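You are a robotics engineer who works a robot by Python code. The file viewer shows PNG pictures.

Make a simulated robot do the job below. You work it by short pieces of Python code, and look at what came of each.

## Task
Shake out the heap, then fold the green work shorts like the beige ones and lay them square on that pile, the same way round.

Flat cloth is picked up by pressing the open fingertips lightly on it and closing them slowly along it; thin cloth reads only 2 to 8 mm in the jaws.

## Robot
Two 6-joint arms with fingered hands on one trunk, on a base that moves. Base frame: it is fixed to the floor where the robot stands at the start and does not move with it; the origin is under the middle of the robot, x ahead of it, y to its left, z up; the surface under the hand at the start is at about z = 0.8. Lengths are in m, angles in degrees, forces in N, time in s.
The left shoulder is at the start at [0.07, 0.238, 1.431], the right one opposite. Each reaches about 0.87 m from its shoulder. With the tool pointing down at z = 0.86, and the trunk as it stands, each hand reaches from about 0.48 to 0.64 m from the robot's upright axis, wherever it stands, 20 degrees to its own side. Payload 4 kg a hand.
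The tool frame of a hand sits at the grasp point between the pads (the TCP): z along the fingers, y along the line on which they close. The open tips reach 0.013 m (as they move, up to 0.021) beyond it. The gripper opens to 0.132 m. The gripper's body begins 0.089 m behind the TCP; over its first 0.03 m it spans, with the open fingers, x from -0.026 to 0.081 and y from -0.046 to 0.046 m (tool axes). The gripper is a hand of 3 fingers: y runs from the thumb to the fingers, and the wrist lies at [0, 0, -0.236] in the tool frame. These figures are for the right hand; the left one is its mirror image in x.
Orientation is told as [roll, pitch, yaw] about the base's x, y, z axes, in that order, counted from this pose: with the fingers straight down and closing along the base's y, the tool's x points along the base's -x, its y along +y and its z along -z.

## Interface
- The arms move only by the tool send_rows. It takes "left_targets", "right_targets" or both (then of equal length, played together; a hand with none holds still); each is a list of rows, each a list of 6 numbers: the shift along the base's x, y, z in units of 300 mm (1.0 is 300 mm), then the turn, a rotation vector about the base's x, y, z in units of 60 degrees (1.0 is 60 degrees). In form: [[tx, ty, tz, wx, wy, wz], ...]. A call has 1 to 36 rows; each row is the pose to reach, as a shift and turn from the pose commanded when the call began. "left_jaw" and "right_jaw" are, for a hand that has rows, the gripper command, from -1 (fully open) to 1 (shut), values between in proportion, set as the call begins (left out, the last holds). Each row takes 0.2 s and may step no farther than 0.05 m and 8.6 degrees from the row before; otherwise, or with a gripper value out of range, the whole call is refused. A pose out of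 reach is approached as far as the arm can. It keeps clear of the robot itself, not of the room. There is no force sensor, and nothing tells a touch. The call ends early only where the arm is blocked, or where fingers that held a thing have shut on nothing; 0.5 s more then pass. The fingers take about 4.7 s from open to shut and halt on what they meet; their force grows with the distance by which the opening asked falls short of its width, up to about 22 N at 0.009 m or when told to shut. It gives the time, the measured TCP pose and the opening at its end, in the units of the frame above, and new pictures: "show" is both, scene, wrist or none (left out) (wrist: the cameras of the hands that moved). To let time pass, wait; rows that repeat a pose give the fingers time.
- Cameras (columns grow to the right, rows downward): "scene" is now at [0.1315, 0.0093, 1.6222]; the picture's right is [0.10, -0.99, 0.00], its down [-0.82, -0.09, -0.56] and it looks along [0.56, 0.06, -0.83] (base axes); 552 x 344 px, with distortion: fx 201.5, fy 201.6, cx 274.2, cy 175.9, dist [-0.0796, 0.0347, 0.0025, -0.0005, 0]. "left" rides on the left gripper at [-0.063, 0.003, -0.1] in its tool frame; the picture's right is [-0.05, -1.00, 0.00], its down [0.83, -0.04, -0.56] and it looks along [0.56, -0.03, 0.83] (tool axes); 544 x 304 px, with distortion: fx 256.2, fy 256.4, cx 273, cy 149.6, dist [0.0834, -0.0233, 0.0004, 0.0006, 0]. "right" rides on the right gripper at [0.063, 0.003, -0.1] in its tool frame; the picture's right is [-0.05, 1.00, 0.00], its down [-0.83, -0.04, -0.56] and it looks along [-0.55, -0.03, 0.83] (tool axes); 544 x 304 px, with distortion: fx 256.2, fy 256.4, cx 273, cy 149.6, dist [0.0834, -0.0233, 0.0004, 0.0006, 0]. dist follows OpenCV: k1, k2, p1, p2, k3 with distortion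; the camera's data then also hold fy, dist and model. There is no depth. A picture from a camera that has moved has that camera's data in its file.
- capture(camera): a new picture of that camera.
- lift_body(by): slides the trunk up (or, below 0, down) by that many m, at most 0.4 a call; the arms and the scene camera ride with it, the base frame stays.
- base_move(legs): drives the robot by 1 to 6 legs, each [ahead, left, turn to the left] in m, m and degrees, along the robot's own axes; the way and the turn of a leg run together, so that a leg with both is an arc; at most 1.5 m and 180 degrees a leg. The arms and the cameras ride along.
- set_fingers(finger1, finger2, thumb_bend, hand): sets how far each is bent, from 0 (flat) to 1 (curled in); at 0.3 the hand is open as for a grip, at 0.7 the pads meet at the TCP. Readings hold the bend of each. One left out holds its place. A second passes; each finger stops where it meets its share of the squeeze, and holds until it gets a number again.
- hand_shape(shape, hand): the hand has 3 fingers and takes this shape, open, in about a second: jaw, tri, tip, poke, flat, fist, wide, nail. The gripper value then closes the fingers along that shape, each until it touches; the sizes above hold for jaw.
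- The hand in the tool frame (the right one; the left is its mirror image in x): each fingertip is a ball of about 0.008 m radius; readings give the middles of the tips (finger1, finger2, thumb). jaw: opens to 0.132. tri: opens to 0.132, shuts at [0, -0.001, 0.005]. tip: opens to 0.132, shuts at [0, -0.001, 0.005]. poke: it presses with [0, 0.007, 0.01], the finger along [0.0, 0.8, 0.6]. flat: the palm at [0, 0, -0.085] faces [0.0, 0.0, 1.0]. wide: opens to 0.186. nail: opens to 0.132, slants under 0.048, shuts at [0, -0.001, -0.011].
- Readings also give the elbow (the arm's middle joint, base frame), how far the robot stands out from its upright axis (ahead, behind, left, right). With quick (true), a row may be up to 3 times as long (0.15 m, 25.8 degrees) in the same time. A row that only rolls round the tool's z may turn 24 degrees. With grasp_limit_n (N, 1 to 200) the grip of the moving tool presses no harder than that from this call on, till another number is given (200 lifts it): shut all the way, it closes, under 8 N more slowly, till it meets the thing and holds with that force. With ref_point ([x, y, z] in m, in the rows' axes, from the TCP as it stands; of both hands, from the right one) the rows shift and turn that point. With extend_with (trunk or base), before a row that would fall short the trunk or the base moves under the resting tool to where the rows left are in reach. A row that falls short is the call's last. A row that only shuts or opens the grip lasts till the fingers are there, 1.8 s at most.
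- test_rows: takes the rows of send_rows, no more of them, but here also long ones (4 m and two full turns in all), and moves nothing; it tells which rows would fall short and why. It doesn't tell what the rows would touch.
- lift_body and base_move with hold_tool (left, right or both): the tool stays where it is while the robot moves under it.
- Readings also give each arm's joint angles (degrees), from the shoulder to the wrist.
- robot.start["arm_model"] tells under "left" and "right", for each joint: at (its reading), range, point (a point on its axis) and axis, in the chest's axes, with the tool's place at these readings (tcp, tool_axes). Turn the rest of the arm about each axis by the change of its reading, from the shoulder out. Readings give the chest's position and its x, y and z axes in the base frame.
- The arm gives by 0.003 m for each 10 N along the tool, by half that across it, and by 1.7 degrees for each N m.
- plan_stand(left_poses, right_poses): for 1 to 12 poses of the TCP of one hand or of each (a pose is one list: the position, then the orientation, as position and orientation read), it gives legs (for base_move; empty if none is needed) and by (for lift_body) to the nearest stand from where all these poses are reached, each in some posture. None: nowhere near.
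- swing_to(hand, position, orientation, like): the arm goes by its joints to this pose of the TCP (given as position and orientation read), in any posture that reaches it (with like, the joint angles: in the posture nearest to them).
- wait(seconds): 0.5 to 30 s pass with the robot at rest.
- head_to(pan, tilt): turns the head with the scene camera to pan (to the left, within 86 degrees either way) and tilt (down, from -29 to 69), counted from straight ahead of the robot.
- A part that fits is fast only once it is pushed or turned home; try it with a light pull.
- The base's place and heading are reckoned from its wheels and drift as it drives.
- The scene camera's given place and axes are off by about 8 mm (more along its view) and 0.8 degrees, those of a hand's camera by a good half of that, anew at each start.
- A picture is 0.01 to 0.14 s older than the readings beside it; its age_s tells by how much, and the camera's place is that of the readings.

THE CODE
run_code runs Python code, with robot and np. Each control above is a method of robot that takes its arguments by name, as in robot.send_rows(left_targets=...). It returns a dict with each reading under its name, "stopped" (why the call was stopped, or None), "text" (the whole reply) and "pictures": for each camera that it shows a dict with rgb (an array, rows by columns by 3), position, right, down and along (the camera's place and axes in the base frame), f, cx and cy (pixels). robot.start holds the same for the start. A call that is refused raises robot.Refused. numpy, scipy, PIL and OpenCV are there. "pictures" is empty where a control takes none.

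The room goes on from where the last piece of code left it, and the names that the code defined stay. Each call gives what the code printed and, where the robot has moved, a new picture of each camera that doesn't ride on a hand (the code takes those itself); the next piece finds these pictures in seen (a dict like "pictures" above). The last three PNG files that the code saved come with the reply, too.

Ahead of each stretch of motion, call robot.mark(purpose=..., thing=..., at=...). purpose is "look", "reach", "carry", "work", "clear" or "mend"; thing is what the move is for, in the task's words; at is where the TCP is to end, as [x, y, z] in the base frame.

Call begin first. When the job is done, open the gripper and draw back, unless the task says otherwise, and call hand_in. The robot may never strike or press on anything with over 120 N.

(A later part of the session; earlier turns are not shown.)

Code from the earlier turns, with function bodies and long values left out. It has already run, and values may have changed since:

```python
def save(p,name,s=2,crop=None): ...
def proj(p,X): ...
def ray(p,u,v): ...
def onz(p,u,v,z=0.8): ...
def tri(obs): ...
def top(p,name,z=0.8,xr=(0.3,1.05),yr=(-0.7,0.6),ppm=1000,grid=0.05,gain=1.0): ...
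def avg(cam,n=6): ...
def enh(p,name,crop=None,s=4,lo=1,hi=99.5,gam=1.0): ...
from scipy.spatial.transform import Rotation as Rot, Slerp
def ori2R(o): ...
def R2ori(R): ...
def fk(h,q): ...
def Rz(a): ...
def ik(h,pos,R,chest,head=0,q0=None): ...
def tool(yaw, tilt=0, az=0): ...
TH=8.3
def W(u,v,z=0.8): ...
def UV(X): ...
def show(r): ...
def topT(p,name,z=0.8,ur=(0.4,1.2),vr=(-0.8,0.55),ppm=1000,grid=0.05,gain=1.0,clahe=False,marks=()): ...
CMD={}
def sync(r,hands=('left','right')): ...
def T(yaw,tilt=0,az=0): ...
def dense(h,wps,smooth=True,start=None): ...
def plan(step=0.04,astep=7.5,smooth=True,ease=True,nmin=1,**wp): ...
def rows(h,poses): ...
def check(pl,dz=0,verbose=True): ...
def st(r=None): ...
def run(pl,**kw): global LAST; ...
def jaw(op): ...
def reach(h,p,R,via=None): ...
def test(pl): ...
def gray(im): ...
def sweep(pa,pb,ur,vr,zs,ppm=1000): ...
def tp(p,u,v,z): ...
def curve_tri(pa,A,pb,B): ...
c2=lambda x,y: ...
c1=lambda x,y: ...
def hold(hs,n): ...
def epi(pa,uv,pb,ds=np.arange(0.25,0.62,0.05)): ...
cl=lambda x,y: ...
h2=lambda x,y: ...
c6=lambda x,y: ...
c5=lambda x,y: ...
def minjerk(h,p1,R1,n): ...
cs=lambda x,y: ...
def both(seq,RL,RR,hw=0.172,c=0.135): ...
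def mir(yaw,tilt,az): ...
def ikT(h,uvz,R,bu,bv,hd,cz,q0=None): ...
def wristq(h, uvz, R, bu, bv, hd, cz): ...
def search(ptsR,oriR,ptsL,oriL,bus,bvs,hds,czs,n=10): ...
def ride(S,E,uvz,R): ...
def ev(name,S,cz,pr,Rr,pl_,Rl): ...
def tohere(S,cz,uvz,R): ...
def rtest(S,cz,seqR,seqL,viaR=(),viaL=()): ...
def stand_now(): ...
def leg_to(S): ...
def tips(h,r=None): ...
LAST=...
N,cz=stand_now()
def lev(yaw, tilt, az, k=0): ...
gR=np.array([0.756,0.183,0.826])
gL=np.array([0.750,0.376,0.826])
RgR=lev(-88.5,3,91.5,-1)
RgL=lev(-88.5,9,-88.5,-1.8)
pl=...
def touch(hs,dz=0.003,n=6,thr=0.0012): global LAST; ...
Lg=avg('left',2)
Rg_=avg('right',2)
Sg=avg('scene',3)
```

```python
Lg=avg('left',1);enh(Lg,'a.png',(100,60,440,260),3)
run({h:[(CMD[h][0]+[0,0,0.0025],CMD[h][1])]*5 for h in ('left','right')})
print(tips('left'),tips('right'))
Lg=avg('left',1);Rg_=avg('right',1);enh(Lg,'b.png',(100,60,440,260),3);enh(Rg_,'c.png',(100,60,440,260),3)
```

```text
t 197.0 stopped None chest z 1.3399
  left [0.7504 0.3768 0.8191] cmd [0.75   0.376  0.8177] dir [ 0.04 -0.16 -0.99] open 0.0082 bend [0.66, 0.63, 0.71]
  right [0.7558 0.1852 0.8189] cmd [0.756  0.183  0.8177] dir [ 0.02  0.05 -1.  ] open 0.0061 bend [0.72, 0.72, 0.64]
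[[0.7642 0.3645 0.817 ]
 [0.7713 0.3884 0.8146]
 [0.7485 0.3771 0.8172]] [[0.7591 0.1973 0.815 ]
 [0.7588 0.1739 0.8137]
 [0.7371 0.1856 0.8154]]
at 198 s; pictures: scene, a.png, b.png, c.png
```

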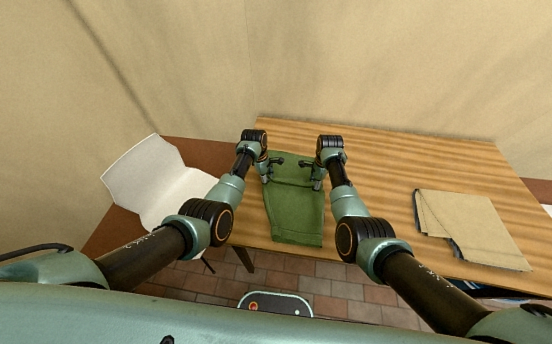

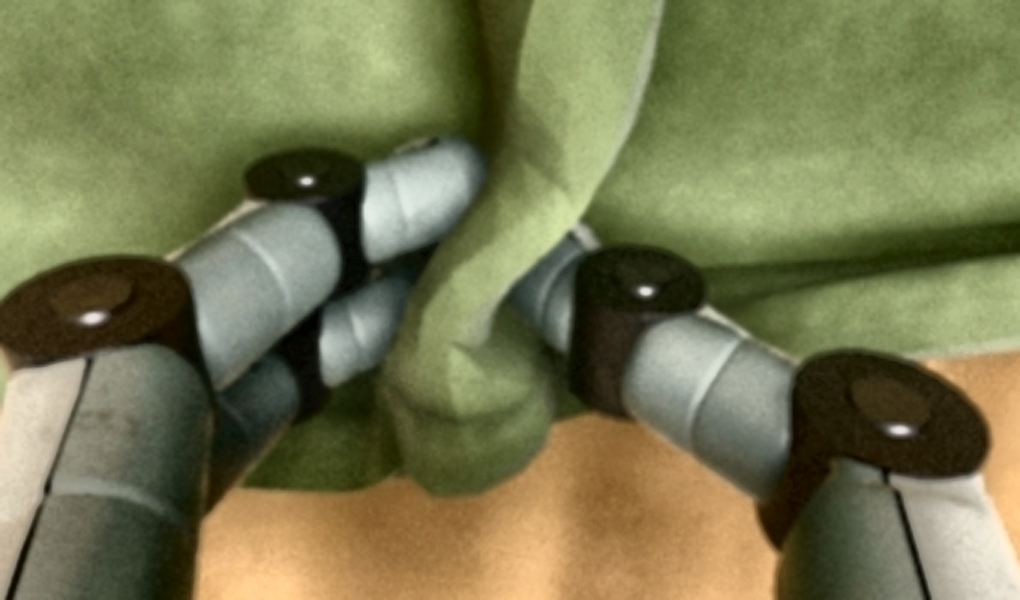

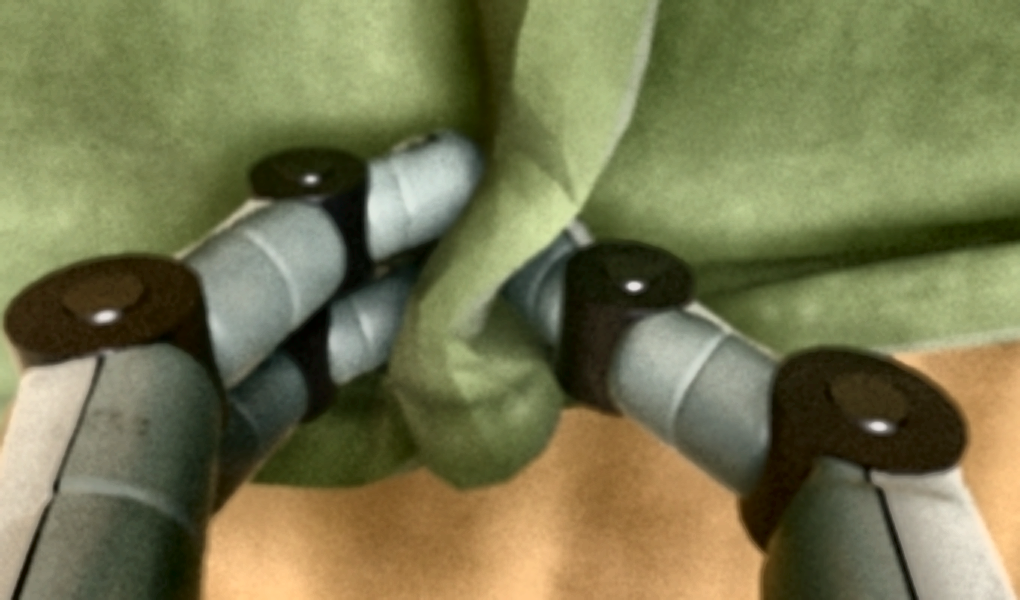

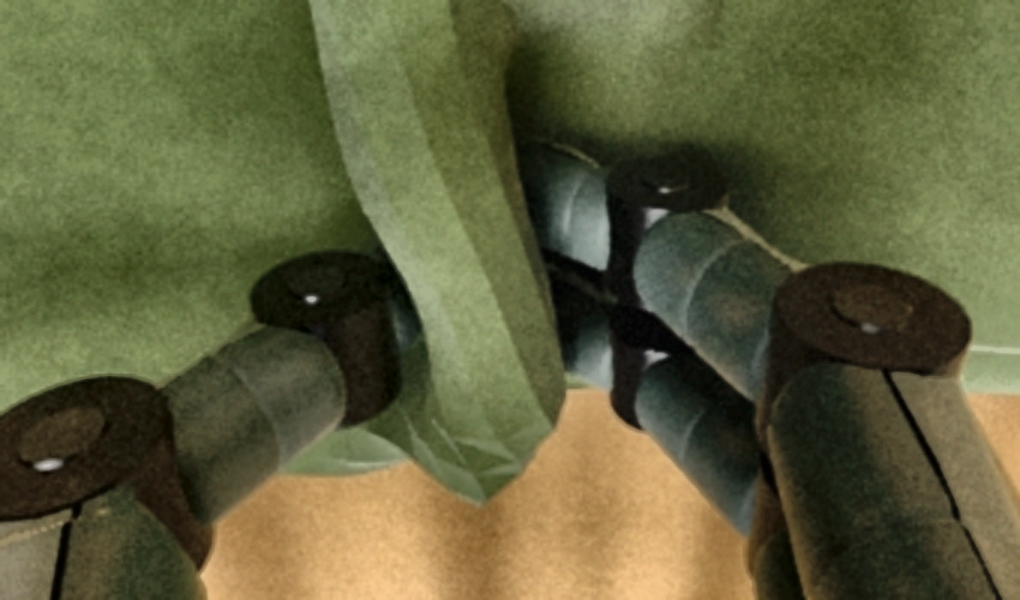

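```python
pl=plan(step=0.018,astep=4,right=[(W(0.757,0.183,0.85),T(-88.5,9,91.5)),(W(0.755,0.183,0.925),T(-88.5,22,88))],left=[(W(0.751,0.377,0.85),T(-88.5,15,-88.5)),(W(0.749,0.377,0.925),T(-88.5,26,-85))])
if check(pl) and test(pl):
    robot.mark(purpose='work',thing='fold the green work shorts across by lifting the fold line',at=list(W(0.75,0.377,1.12)))
    run(pl)
    Sg=avg('scene',3);enh(Sg,'a.png',(230,130,360,265),8)
    Lg=avg('left',1);Rg_=avg('right',1);enh(Lg,'b.png',None,2);enh(Rg_,'c.png',None,2)
```

```text
right 8 err 0 maxjump 4 q [  34.   -4.    0.   70.   19. -101.    8.] elbow [0.44 0.07 1.09] min elbow z 1.09
left 8 err 0 maxjump 4 q [ 36.  -7.   0.  66.  21. -99.   6.] elbow [0.43 0.48 1.1 ] min elbow z 1.10
test: ok
t 200.2 stopped None chest z 1.3398
  left [0.748  0.3782 0.9244] cmd [0.749 0.377 0.925] dir [ 0.04 -0.44 -0.9 ] open 0.0061 bend [0.66, 0.64, 0.7]
  right [0.7544 0.1851 0.9254] cmd [0.755 0.183 0.925] dir [ 0.01  0.37 -0.93] open 0.0061 bend [0.72, 0.72, 0.64]
at 200 s; pictures: scene, a.png, b.png, c.png
```

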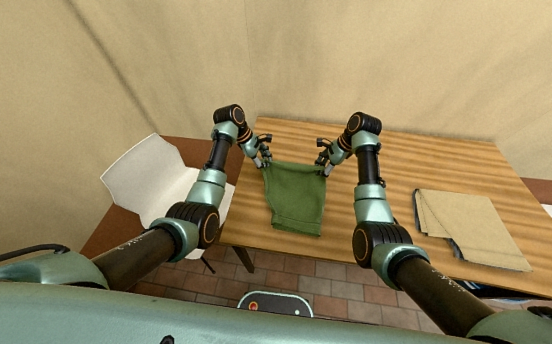

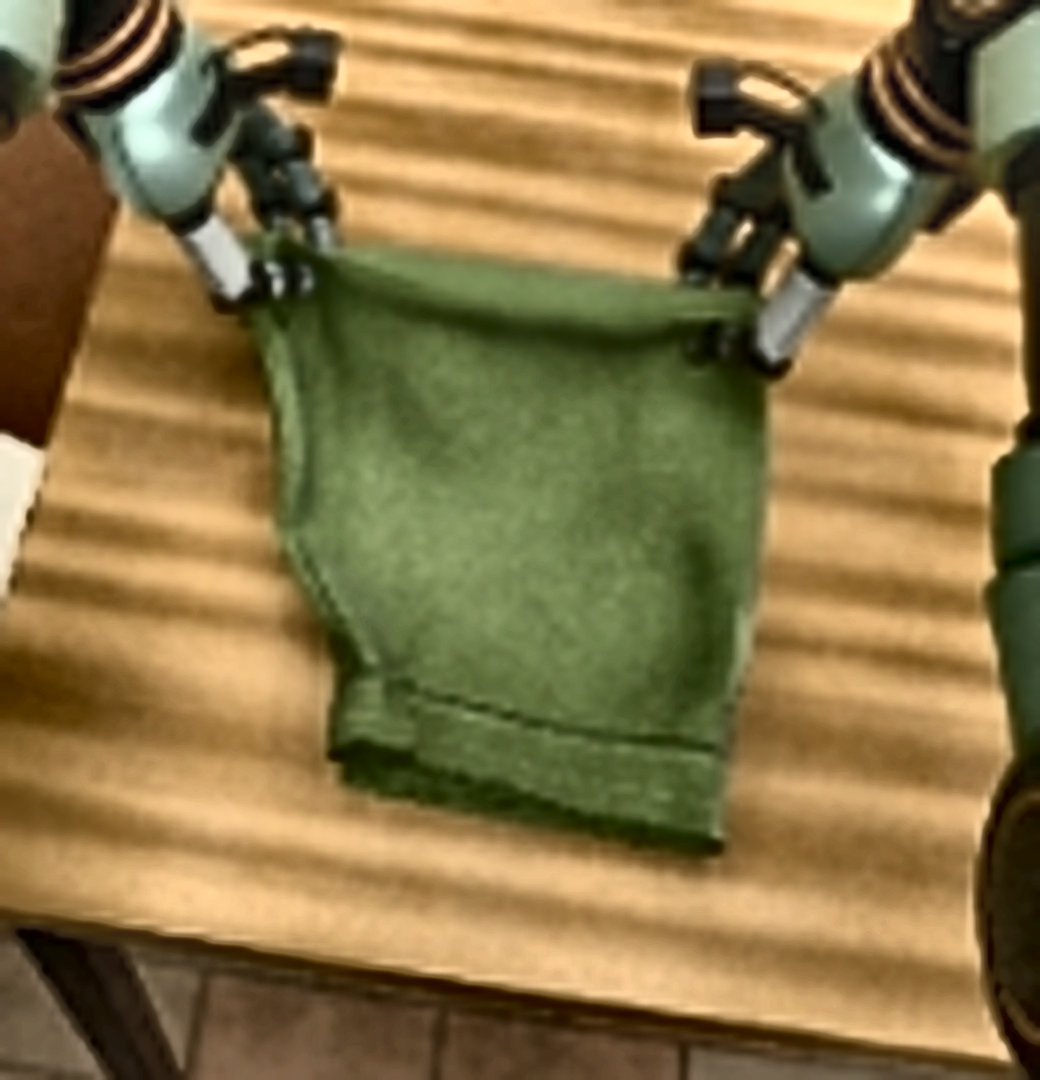

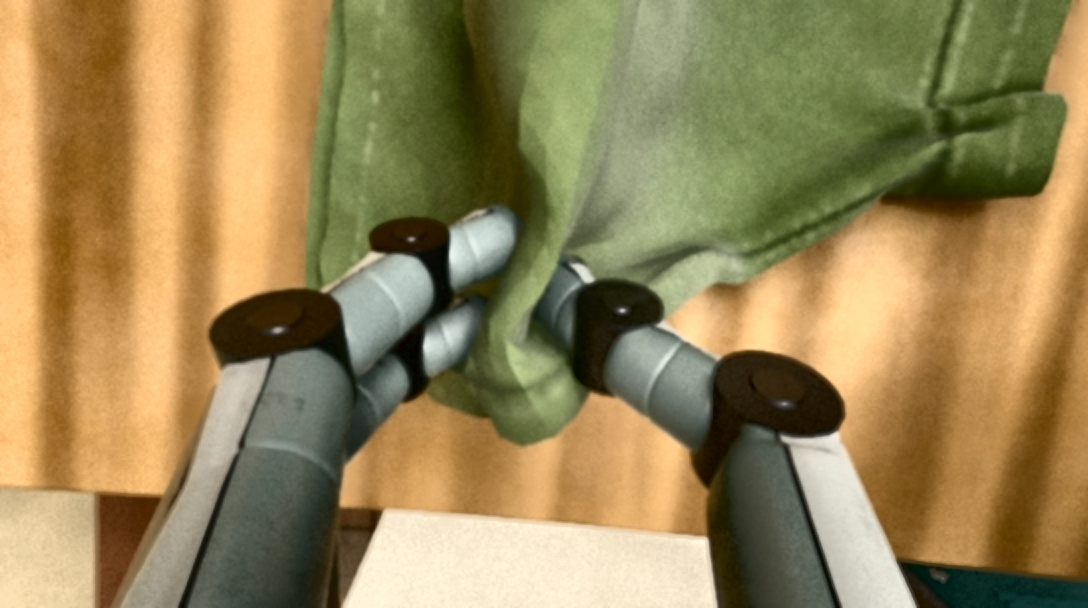

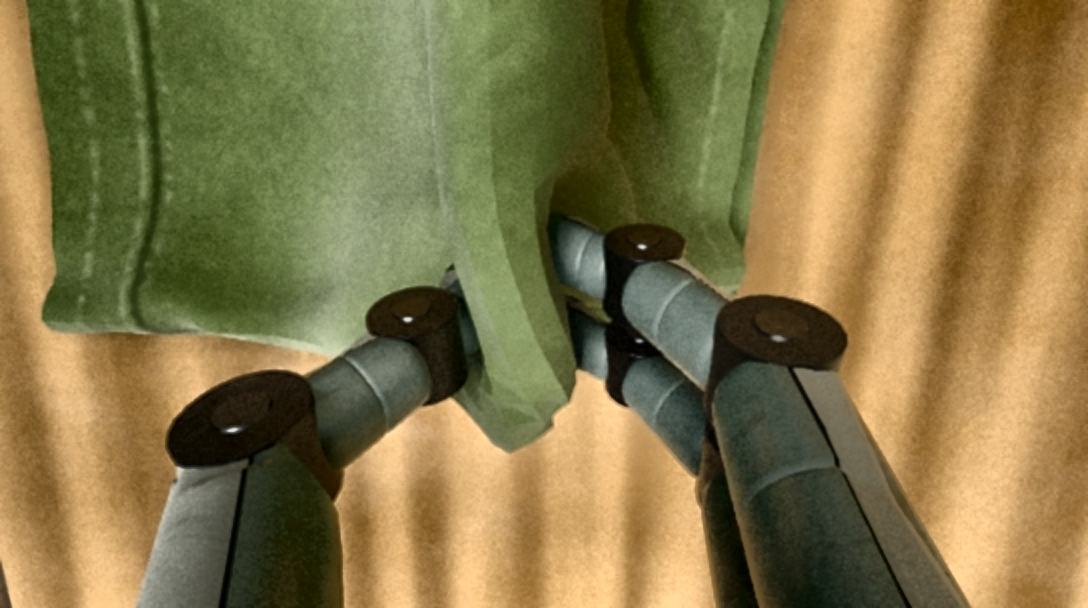

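```python
def TT(side,inw,fwd,hd=1.0):
    # thumb near, fingers far; lean inward by inw, then forward by fwd (negative: back)
    s=1 if side=='right' else -1
    return Rz(TH+hd)@Rot.from_euler('y',-fwd,degrees=True).as_matrix()@tool(-90,inw,90*s)
hwp=0.0965
lay=[(0.515,1.11,36,5),(0.52,1.07,32,3),(0.565,1.01,28,0),(0.64,0.94,25,-4),(0.72,0.88,22,-8),(0.775,0.855,20,-12)]
for czz,bu in [(1.45,0.26),(1.42,0.25),(1.47,0.28)]:
    Q=(bu,-0.408,1.0);print(czz,bu)
    for u,z,i,f in lay: ev('lay',Q,czz,(u,-0.404-hwp,z),TT('right',i,f),(u,-0.404+hwp,z),TT('left',i,f))
```

```text
1.45 0.26
lay     [ 0.515 -0.501  1.11 ] e19 m-6 [ -21.    2.    0.  144.   45. -114.   20.] | [ 0.515 -0.308  1.11 ] e17 m-6 [ -21.    3.    0.  144.   45. -113.   21.] elb [ 0.24 -0.16  1.14]
lay     [ 0.52  -0.501  1.07 ] e0 m-5 [ -26.  -11.    0.  143.   25. -115.    5.] | [ 0.52  -0.308  1.07 ] e0 m-5 [ -25.  -10.    0.  143.   25. -115.    6.] elb [ 0.22 -0.23  1.15]
lay     [ 0.565 -0.501  1.01 ] e0 m-3 [ -18.  -11.    0.  128.   18. -110.    3.] | [ 0.565 -0.308  1.01 ] e0 m-4 [ -17.  -12.    0.  127.   18. -110.    3.] elb [ 0.26 -0.24  1.14]
lay     [ 0.64  -0.501  0.94 ] e0 m-0 [  -4.   -8.    0.  103.   17. -103.    4.] | [ 0.64  -0.308  0.94 ] e0 m-1 [  -3.   -9.    0.  102.   17. -103.    4.] elb [ 0.34 -0.22  1.13]
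lay     [ 0.72  -0.501  0.88 ] e0 m2 [ 15.  -6.   0.  71.  16. -93.   3.] | [ 0.72  -0.308  0.88 ] e0 m1 [ 16.  -7.   0.  69.  16. -92.   3.] elb [ 0.44 -0.21  1.15]
lay     [ 0.775 -0.501  0.855] e0 m5 [ 35.  -5.   0.  35.  16. -81.   2.] | [ 0.775 -0.308  0.855] e0 m5 [ 37.  -6.   0.  32.  16. -80.   2.] elb [ 0.54 -0.2   1.21]
1.42 0.25
lay     [ 0.515 -0.501  1.11 ] e26 m-6 [ -14.    8.    0.  144.   54. -115.   30.] | [ 0.515 -0.308  1.11 ] e24 m-6 [ -14.    8.    0.  144.   54. -115.   30.] elb [ 0.26 -0.13  1.11]
lay     [ 0.52  -0.501  1.07 ] e13 m-6 [ -21.   -1.    0.  144.   37. -115.   17.] | [ 0.52  -0.308  1.07 ] e11 m-6 [ -21.   -2.    0.  144.   37. -115.   17.] elb [ 0.23 -0.18  1.11]
lay     [ 0.565 -0.501  1.01 ] e3 m-4 [ -15.  -12.    0.  131.   19. -115.    5.] | [ 0.565 -0.308  1.01 ] e3 m-4 [ -14.  -12.    0.  130.   19. -115.    5.] elb [ 0.26 -0.24  1.11]
lay     [ 0.64  -0.501  0.94 ] e0 m-1 [  -1.   -9.    0.  106.   17. -108.    6.] | [ 0.64  -0.308  0.94 ] e0 m-1 [  -1.   -9.    0.  105.   17. -108.    6.] elb [ 0.34 -0.22  1.1 ]
lay     [ 0.72  -0.501  0.88 ] e0 m1 [ 16.  -7.   0.  74.  16. -97.   5.] | [ 0.72  -0.308  0.88 ] e0 m1 [ 17.  -7.   0.  73.  15. -97.   5.] elb [ 0.43 -0.21  1.13]
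lay     [ 0.775 -0.501  0.855] e0 m4 [ 34.  -6.   0.  42.  16. -87.   3.] | [ 0.775 -0.308  0.855] e0 m4 [ 36.  -6.   0.  40.  16. -86.   4.] elb [ 0.52 -0.2   1.18]
1.47 0.28
lay     [ 0.515 -0.501  1.11 ] e19 m-6 [ -28.    3.    0.  144.   43. -108.   16.] | [ 0.515 -0.308  1.11 ] e17 m-6 [ -28.    4.    0.  144.   44. -107.   16.] elb [ 0.22 -0.15  1.17]
lay     [ 0.52  -0.501  1.07 ] e0 m-5 [ -32.  -11.    0.  143.   24. -110.    2.] | [ 0.52  -0.308  1.07 ] e0 m-5 [ -31.  -10.    0.  143.   25. -110.    3.] elb [ 0.21 -0.23  1.18]
lay     [ 0.565 -0.501  1.01 ] e0 m-4 [ -23.  -12.    0.  128.   18. -106.    0.] | [ 0.565 -0.308  1.01 ] e0 m-3 [ -22.  -11.    0.  127.   18. -106.    1.] elb [ 0.25 -0.23  1.17]
lay     [ 0.64  -0.501  0.94 ] e0 m-0 [  -7.   -8.    0.  103.   17. -100.    2.] | [ 0.64  -0.308  0.94 ] e0 m-1 [ -7.  -9.   0. 102.  17. -99.   2.] elb [ 0.34 -0.22  1.15]
lay     [ 0.72  -0.501  0.88 ] e0 m2 [ 12.  -6.   0.  71.  16. -90.   2.] | [ 0.72  -0.308  0.88 ] e0 m1 [ 12.  -7.   0.  70.  15. -90.   2.] elb [ 0.44 -0.21  1.17]
lay     [ 0.775 -0.501  0.855] e0 m3 [ 31.  -6.   0.  38.  16. -80.   1.] | [ 0.775 -0.308  0.855] e0 m3 [ 33.  -6.   0.  35.  16. -79.   1.] elb [ 0.54 -0.2   1.22]
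at 200 s; pictures: none, as the robot has not moved
```

```python
lay=[(0.497,1.085,47,0),(0.51,1.05,42,0),(0.585,0.972,33,0),(0.67,0.905,25,0),(0.735,0.87,20,-2),(0.775,0.858,17,-4)]
for czz,bu in [(1.42,0.195),(1.44,0.205)]:
    Q=(bu,-0.409,1.0);print(czz,bu)
    for u,z,i,f in lay: ev('lay',Q,czz,(u,-0.404-hwp,z),TT('right',i,f),(u,-0.404+hwp,z),TT('left',i,f))
    rtest(Q,czz,[((u,-0.404-hwp,z),TT('right',i,f)) for u,z,i,f in lay],[((u,-0.404+hwp,z),TT('left',i,f)) for u,z,i,f in lay])
```

```text
1.42 0.195
lay     [ 0.497 -0.501  1.085] e0 m2 [ -15.   16.    0.  136.   64. -101.   30.] | [ 0.497 -0.308  1.085] e0 m3 [ -14.   16.    0.  135.   65. -101.   30.] elb [ 0.21 -0.08  1.11]
lay     [ 0.51  -0.501  1.05 ] e0 m5 [ -13.    7.    0.  132.   52. -107.   23.] | [ 0.51  -0.308  1.05 ] e0 m5 [ -13.    7.    0.  131.   52. -107.   23.] elb [ 0.22 -0.13  1.1 ]
lay     [ 0.585 -0.501  0.972] e0 m5 [  -3.   -3.    0.  111.   31. -106.    9.] | [ 0.585 -0.308  0.972] e0 m5 [  -2.   -3.    0.  111.   31. -106.    9.] elb [ 0.27 -0.19  1.1 ]
lay     [ 0.67  -0.501  0.905] e0 m2 [ 11.  -6.   0.  85.  19. -96.   3.] | [ 0.67  -0.308  0.905] e0 m1 [ 12.  -7.   0.  84.  19. -95.   3.] elb [ 0.35 -0.21  1.12]
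lay     [ 0.735 -0.501  0.87 ] e0 m2 [ 26.  -6.   0.  58.  14. -86.   2.] | [ 0.735 -0.308  0.87 ] e0 m1 [ 27.  -7.   0.  57.  14. -85.   2.] elb [ 0.43 -0.21  1.15]
lay     [ 0.775 -0.501  0.858] e0 m7 [ 43.  -6.   0.  29.  13. -75.   1.] | [ 0.775 -0.308  0.858] e0 m6 [ 45.  -7.   0.  24.  13. -73.   2.] elb [ 0.5  -0.21  1.22]
  robot: ok
1.44 0.205
lay     [ 0.497 -0.501  1.085] e0 m3 [-18.  15.   0. 135.  62. -99.  26.] | [ 0.497 -0.308  1.085] e0 m4 [-18.  16.   0. 134.  63. -99.  26.] elb [ 0.2  -0.09  1.14]
lay     [ 0.51  -0.501  1.05 ] e0 m7 [ -17.    7.    0.  131.   50. -104.   20.] | [ 0.51  -0.308  1.05 ] e0 m8 [ -16.    7.    0.  130.   51. -104.   20.] elb [ 0.21 -0.13  1.13]
lay     [ 0.585 -0.501  0.972] e0 m5 [  -6.   -3.    0.  110.   31. -103.    7.] | [ 0.585 -0.308  0.972] e0 m5 [  -5.   -3.    0.  109.   31. -103.    7.] elb [ 0.27 -0.19  1.12]
lay     [ 0.67  -0.501  0.905] e0 m2 [  9.  -6.   0.  84.  19. -93.   2.] | [ 0.67  -0.308  0.905] e0 m2 [ 10.  -6.   0.  83.  19. -92.   2.] elb [ 0.35 -0.21  1.13]
lay     [ 0.735 -0.501  0.87 ] e0 m2 [ 25.  -6.   0.  57.  14. -83.   1.] | [ 0.735 -0.308  0.87 ] e0 m1 [ 26.  -7.   0.  55.  14. -82.   2.] elb [ 0.43 -0.21  1.17]
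lay     [ 0.775 -0.501  0.858] e0 m7 [ 42.  -6.   0.  26.  13. -72.   1.] | [ 0.775 -0.308  0.858] e0 m2 [ 46.  -7.   0.  20.  13. -69.   0.] elb [ 0.52 -0.21  1.24]
  robot: ok
at 200 s; pictures: scene
```

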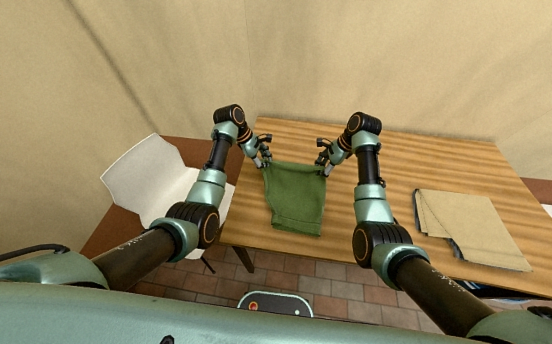

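```python
LAST=robot.lift_body(by=0.08); sync(LAST); st()
Q=(0.20,-0.409,1.0);czq=LAST['chest position'][2]
cR=((0.525,-0.404-hwp,1.105),TT('right',47,3));cL=((0.525,-0.404+hwp,1.105),TT('left',47,3))
mR=((0.70,-0.404-hwp-0.008,1.09),TT('right',38,3));mL=((0.70,-0.404+hwp-0.008,1.09),TT('left',38,3))
pl=plan(step=0.03,astep=5,right=[tohere(Q,czq,*mR),tohere(Q,czq,*cR)],left=[tohere(Q,czq,*mL),tohere(Q,czq,*cL)])
print([round(float(np.linalg.norm(a[0]-b[0])),3) for a,b in zip(pl['left'],pl['right'])])
if check(pl) and test(pl):
    robot.mark(purpose='carry',thing='folded green work shorts to the pile',at=list(W(0.775,-0.307,0.858)))
    run(pl)
    Sg=avg('scene',2);enh(Sg,'a.png',(200,170,380,310),6)
    Lg=avg('left',1);Rg_=avg('right',1);enh(Lg,'b.png',None,2);enh(Rg_,'c.png',None,2)
```

```text
t 201.8 stopped None chest z 1.419
  left [0.7486 0.3782 1.0035] cmd [0.7486 0.3782 1.0035] dir [ 0.04 -0.44 -0.9 ] open 0.0061 bend [0.66, 0.64, 0.7]
  right [0.7544 0.1847 1.004 ] cmd [0.7544 0.1847 1.004 ] dir [ 0.01  0.37 -0.93] open 0.0061 bend [0.72, 0.72, 0.64]
[0.193, 0.193, 0.193, 0.193, 0.193, 0.193, 0.193, 0.193, 0.193, 0.193, 0.193, 0.193]
right 12 err 0 maxjump 7 q [ -10.   15.    0.  136.   64. -103.   32.] elbow [ 0.22 -0.05  1.11] min elbow z 1.10
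left 12 err 0 maxjump 8 q [ -10.   17.    0.  136.   66. -102.   32.] elbow [0.19 0.6  1.11] min elbow z 1.10
test: ok
t 205.4 stopped None chest z 1.4191
  left [0.4785 0.3837 1.1074] cmd [0.48  0.384 1.105] dir [ 0.08 -0.73 -0.68] open 0.0054 bend [0.66, 0.64, 0.7]
  right [0.485  0.1916 1.1069] cmd [0.4861 0.1911 1.105 ] dir [ 0.01  0.73 -0.68] open 0.0058 bend [0.71, 0.72, 0.64]
at 207 s; pictures: scene, a.png, b.png, c.png
```

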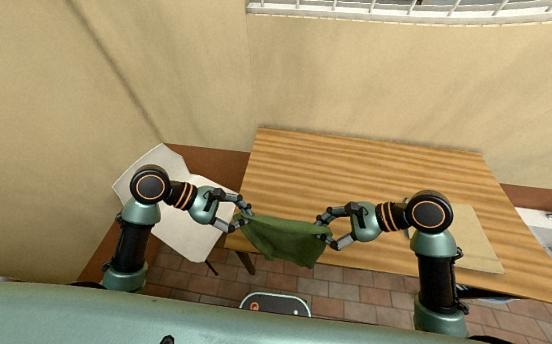

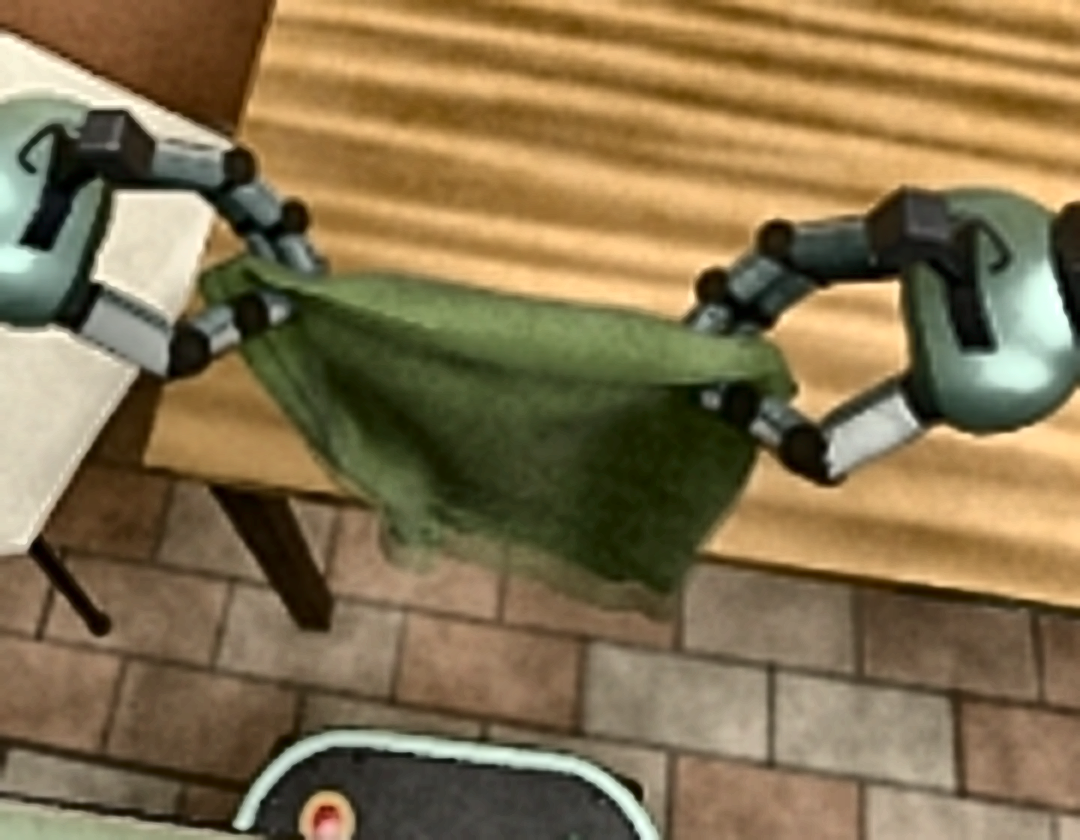

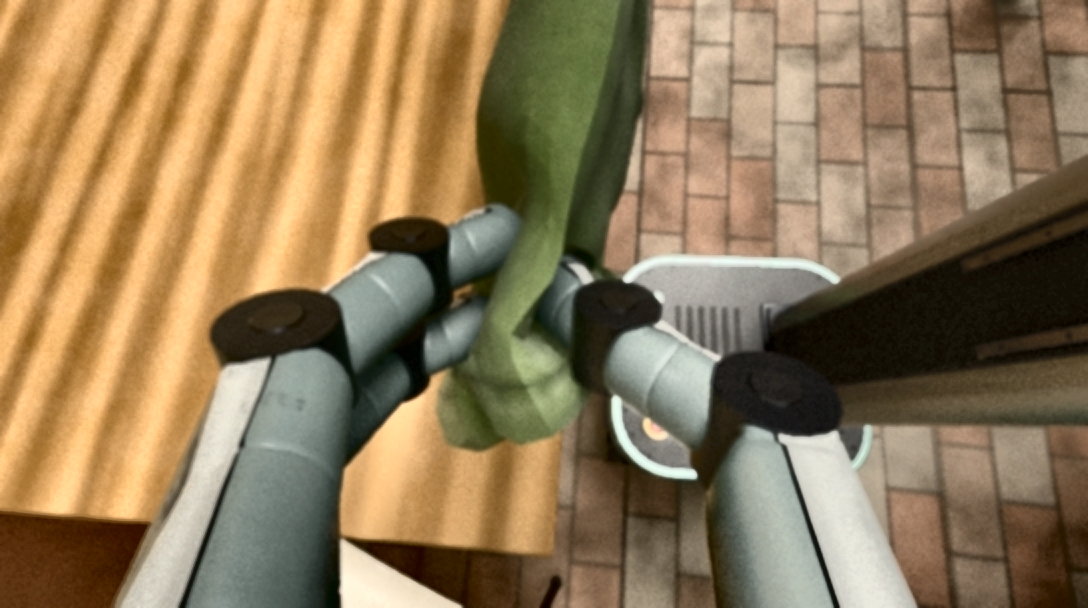

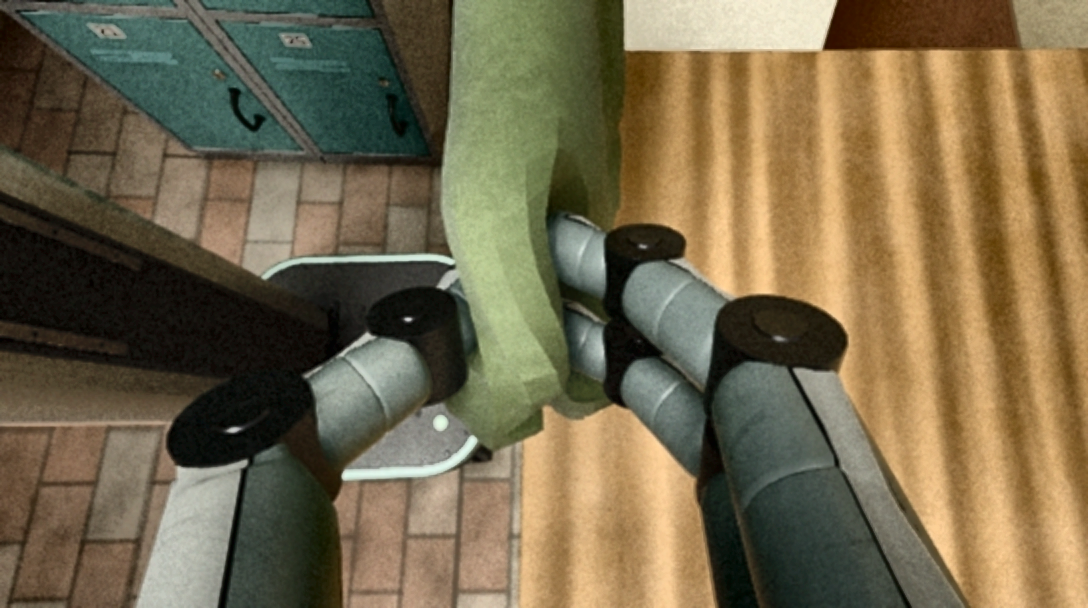

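```python
print(leg_to(Q))
LAST=robot.base_move(legs=[leg_to(Q)]); sync(LAST); st(); print(stand_now())
```

```text
[0.01900647443965935, -0.6823853390868027, -1.799999999999999]
t 210.7 stopped None chest z 1.4191
  left [ 0.5196 -0.3238  1.1069] cmd [ 0.5196 -0.3238  1.1069] dir [ 0.04 -0.73 -0.68] open 0.0054 bend [0.66, 0.64, 0.7]
  right [ 0.5172 -0.5162  1.1064] cmd [ 0.5172 -0.5162  1.1064] dir [ 0.04  0.73 -0.68] open 0.0058 bend [0.71, 0.72, 0.64]
((np.float64(0.19474654058995794), np.float64(-0.4242258870380765), 0.09999999999999964), 1.4191)
at 211 s; pictures: scene
```

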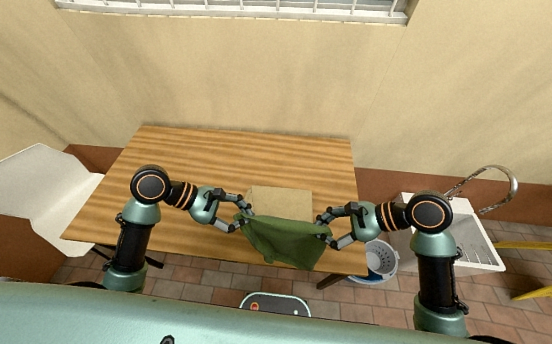

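```python
Sh=avg('scene',4);Lh=avg('left',2);Rh=avg('right',2)
topT(Sh,'a.png',z=0.82,ur=(0.38,0.9),vr=(-0.72,-0.1),ppm=1800,clahe=True)
topT(Lh,'b.png',z=0.82,ur=(0.38,0.9),vr=(-0.72,-0.1),ppm=1800,clahe=True)
topT(Rh,'c.png',z=0.82,ur=(0.38,0.9),vr=(-0.72,-0.1),ppm=1800,clahe=True)
```

```text
at 212 s; pictures: a.png, b.png, c.png
```

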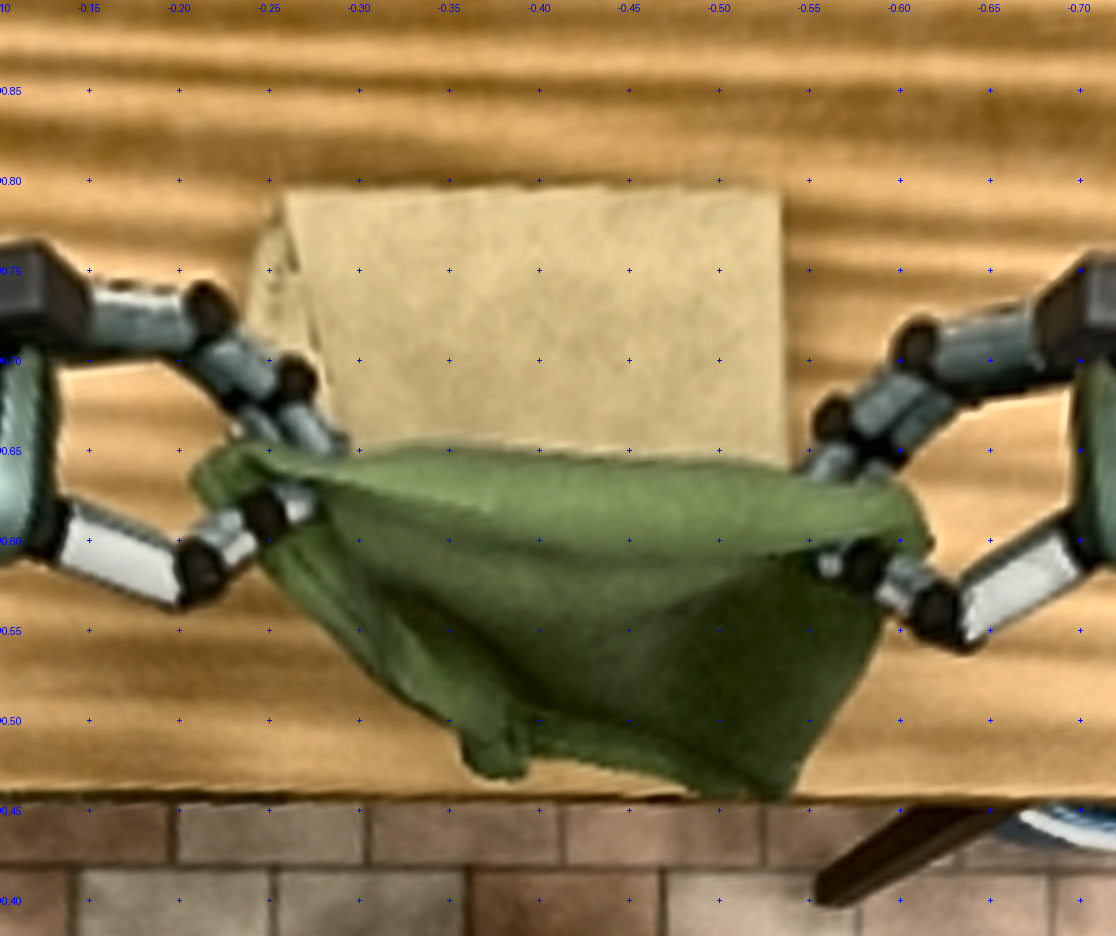

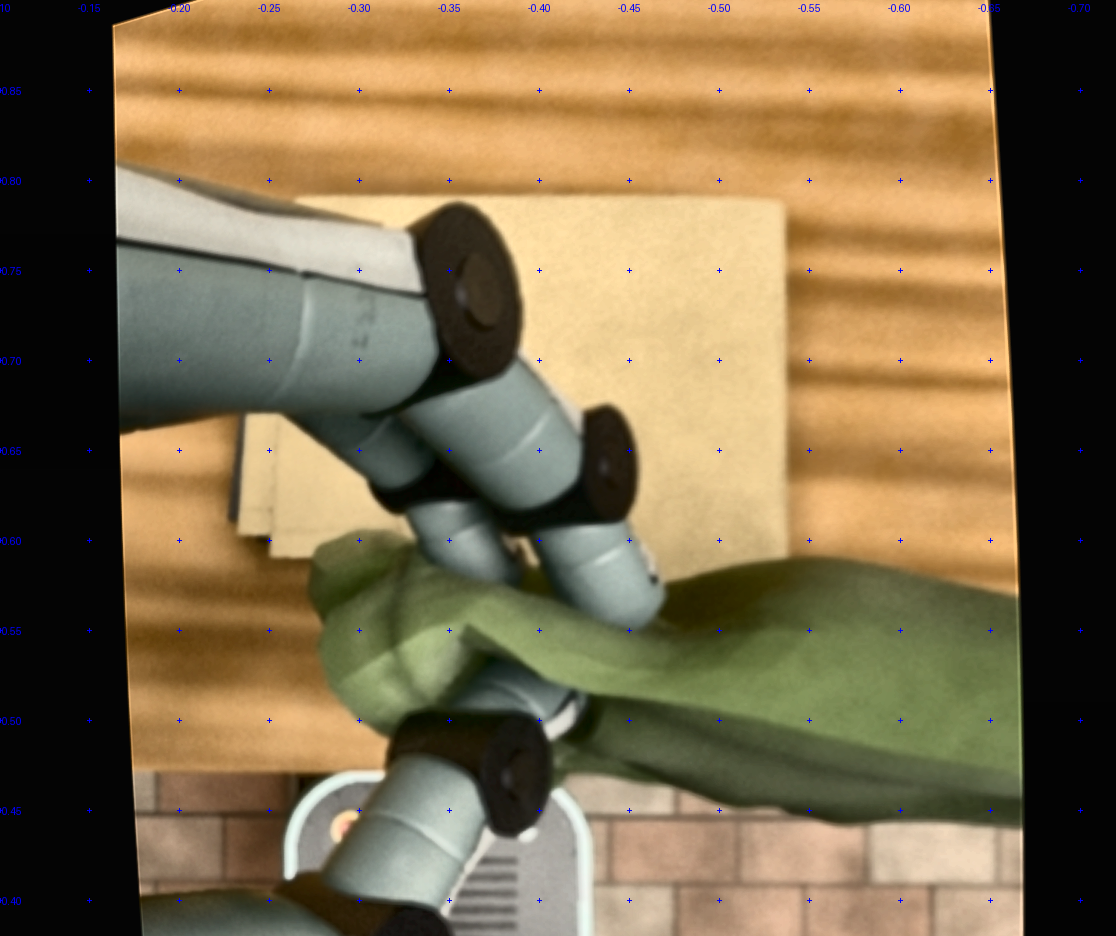

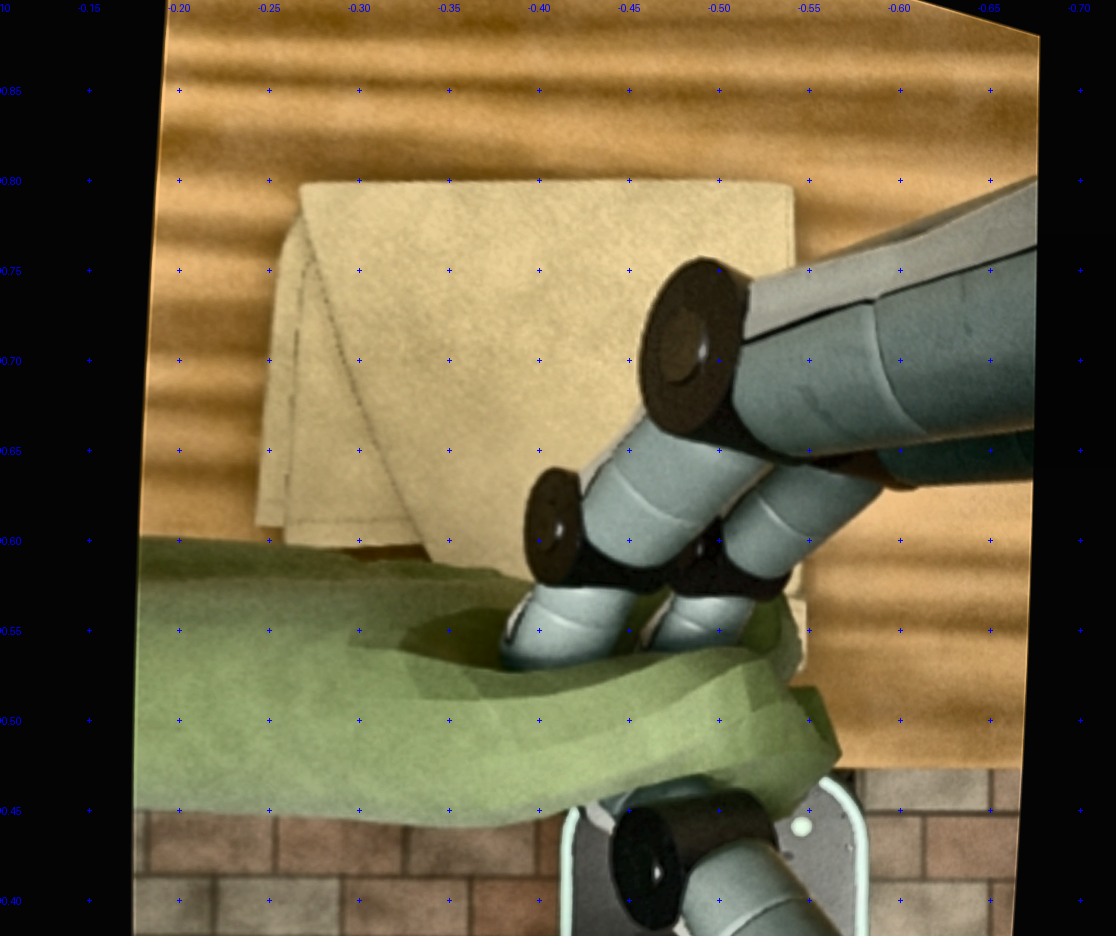

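```python
# u, z, centre v, inward lean, forward lean
lay=[(0.535,1.075,-0.418,44,0),(0.555,1.025,-0.414,39,0),(0.597,0.97,-0.409,34,0),(0.672,0.908,-0.403,28,0),(0.72,0.877,-0.401,23,-1),(0.748,0.864,-0.40,20,-3)]
ks=np.linspace(0.2,1,len(lay))
pl=plan(step=0.025,astep=5,right=[(W(u+0.006*k,c-hwp,z),TT('right',i-3*k,f,0.8)) for (u,z,c,i,f),k in zip(lay,ks)],left=[(W(u-0.006*k,c+hwp,z),TT('left',i-1*k,f,0.8)) for (u,z,c,i,f),k in zip(lay,ks)])
if check(pl) and test(pl):
    run(pl)
    Si=avg('scene',4);Li=avg('left',2);Ri=avg('right',2)
    topT(Si,'a.png',z=0.83,ur=(0.42,0.9),vr=(-0.68,-0.14),ppm=2000,clahe=True);enh(Li,'b.png',None,2);enh(Ri,'c.png',None,2)
```

```text
right 15 err 0 maxjump 12 q [ 35. -10.   0.  43.   9. -81.   4.] elbow [ 0.47 -0.61  1.18] min elbow z 1.10
left 15 err 0 maxjump 10 q [ 30.  -4.   0.  52.  15. -85.   2.] elbow [ 0.44 -0.21  1.16] min elbow z 1.10
test: ok
t 215.3 stopped None chest z 1.4191
  left [ 0.7421 -0.3034  0.8635] cmd [ 0.742  -0.3035  0.864 ] dir [-0.05 -0.33 -0.94] open 0.0048 bend [0.66, 0.64, 0.7]
  right [ 0.7541 -0.4959  0.8636] cmd [ 0.754  -0.4965  0.864 ] dir [-0.05  0.29 -0.96] open 0.0058 bend [0.72, 0.72, 0.64]
at 215 s; pictures: scene, a.png, b.png, c.png
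```

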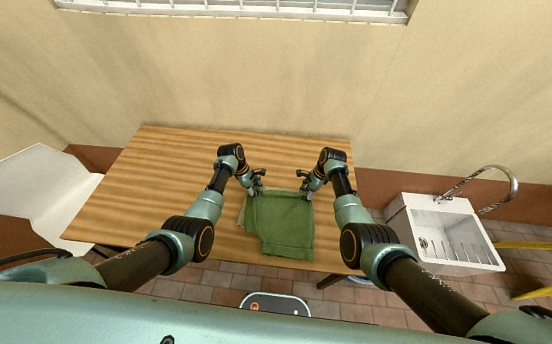

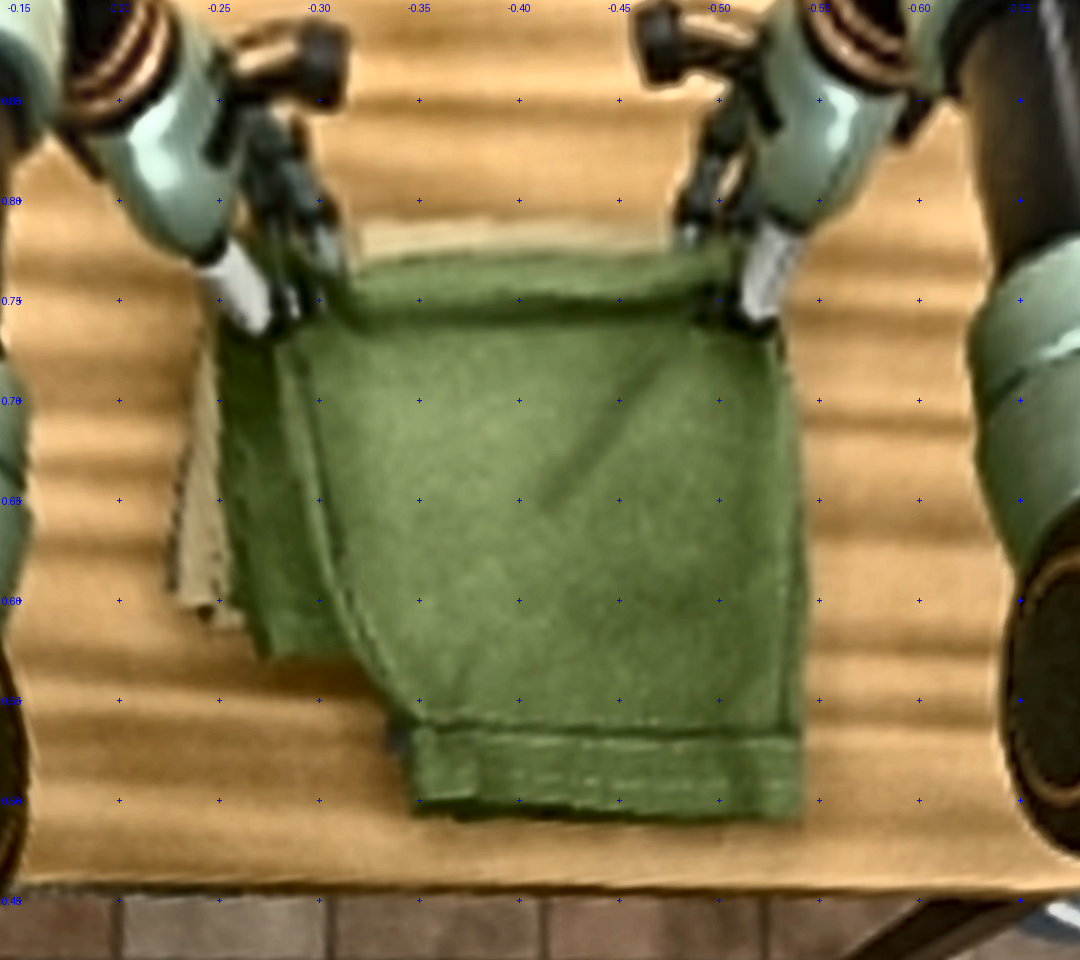

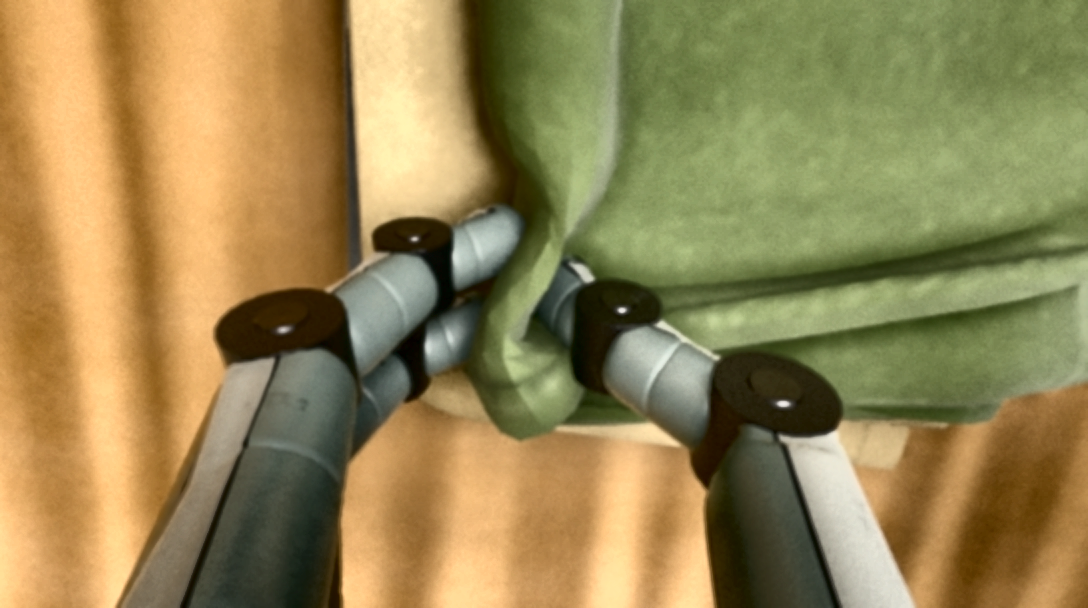

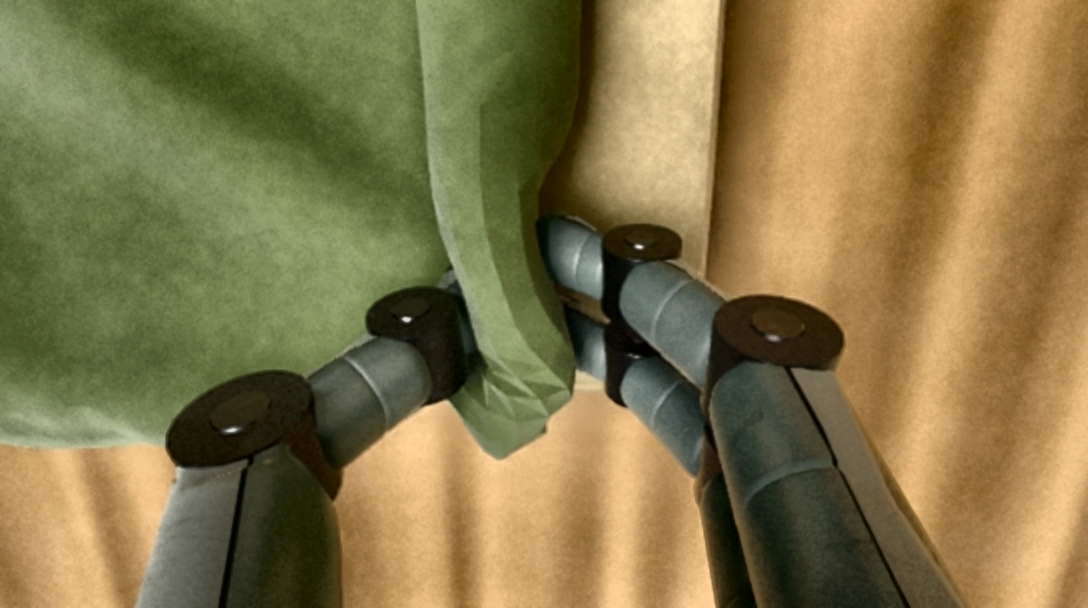

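```python
pl=plan(step=0.007,right=[(W(0.771,-0.4965,0.861),TT('right',14,-2,0.8))],left=[(W(0.758,-0.3035,0.861),TT('left',16,-2,0.8))])
if check(pl) and test(pl):
    run(pl)
    Si=avg('scene',4);Li=avg('left',2);Ri=avg('right',2)
    topT(Si,'a.png',z=0.83,ur=(0.42,0.9),vr=(-0.68,-0.14),ppm=2000,clahe=True);enh(Li,'b.png',None,2);enh(Ri,'c.png',None,2)
```

```text
right 4 err 0 maxjump 3 q [ 39. -10.   0.  36.   6. -76.   5.] elbow [ 0.49 -0.6   1.2 ] min elbow z 1.18
left 4 err 0 maxjump 3 q [ 33.  -6.   0.  47.  12. -82.   2.] elbow [ 0.46 -0.22  1.17] min elbow z 1.16
test: ok
t 216.6 stopped None chest z 1.4191
  left [ 0.7575 -0.3033  0.8613] cmd [ 0.758  -0.3035  0.861 ] dir [-0.03 -0.28 -0.96] open 0.0044 bend [0.66, 0.64, 0.7]
  right [ 0.7705 -0.4955  0.861 ] cmd [ 0.771  -0.4965  0.861 ] dir [-0.04  0.24 -0.97] open 0.0058 bend [0.72, 0.72, 0.64]
at 217 s; pictures: scene, a.png, b.png, c.png
```

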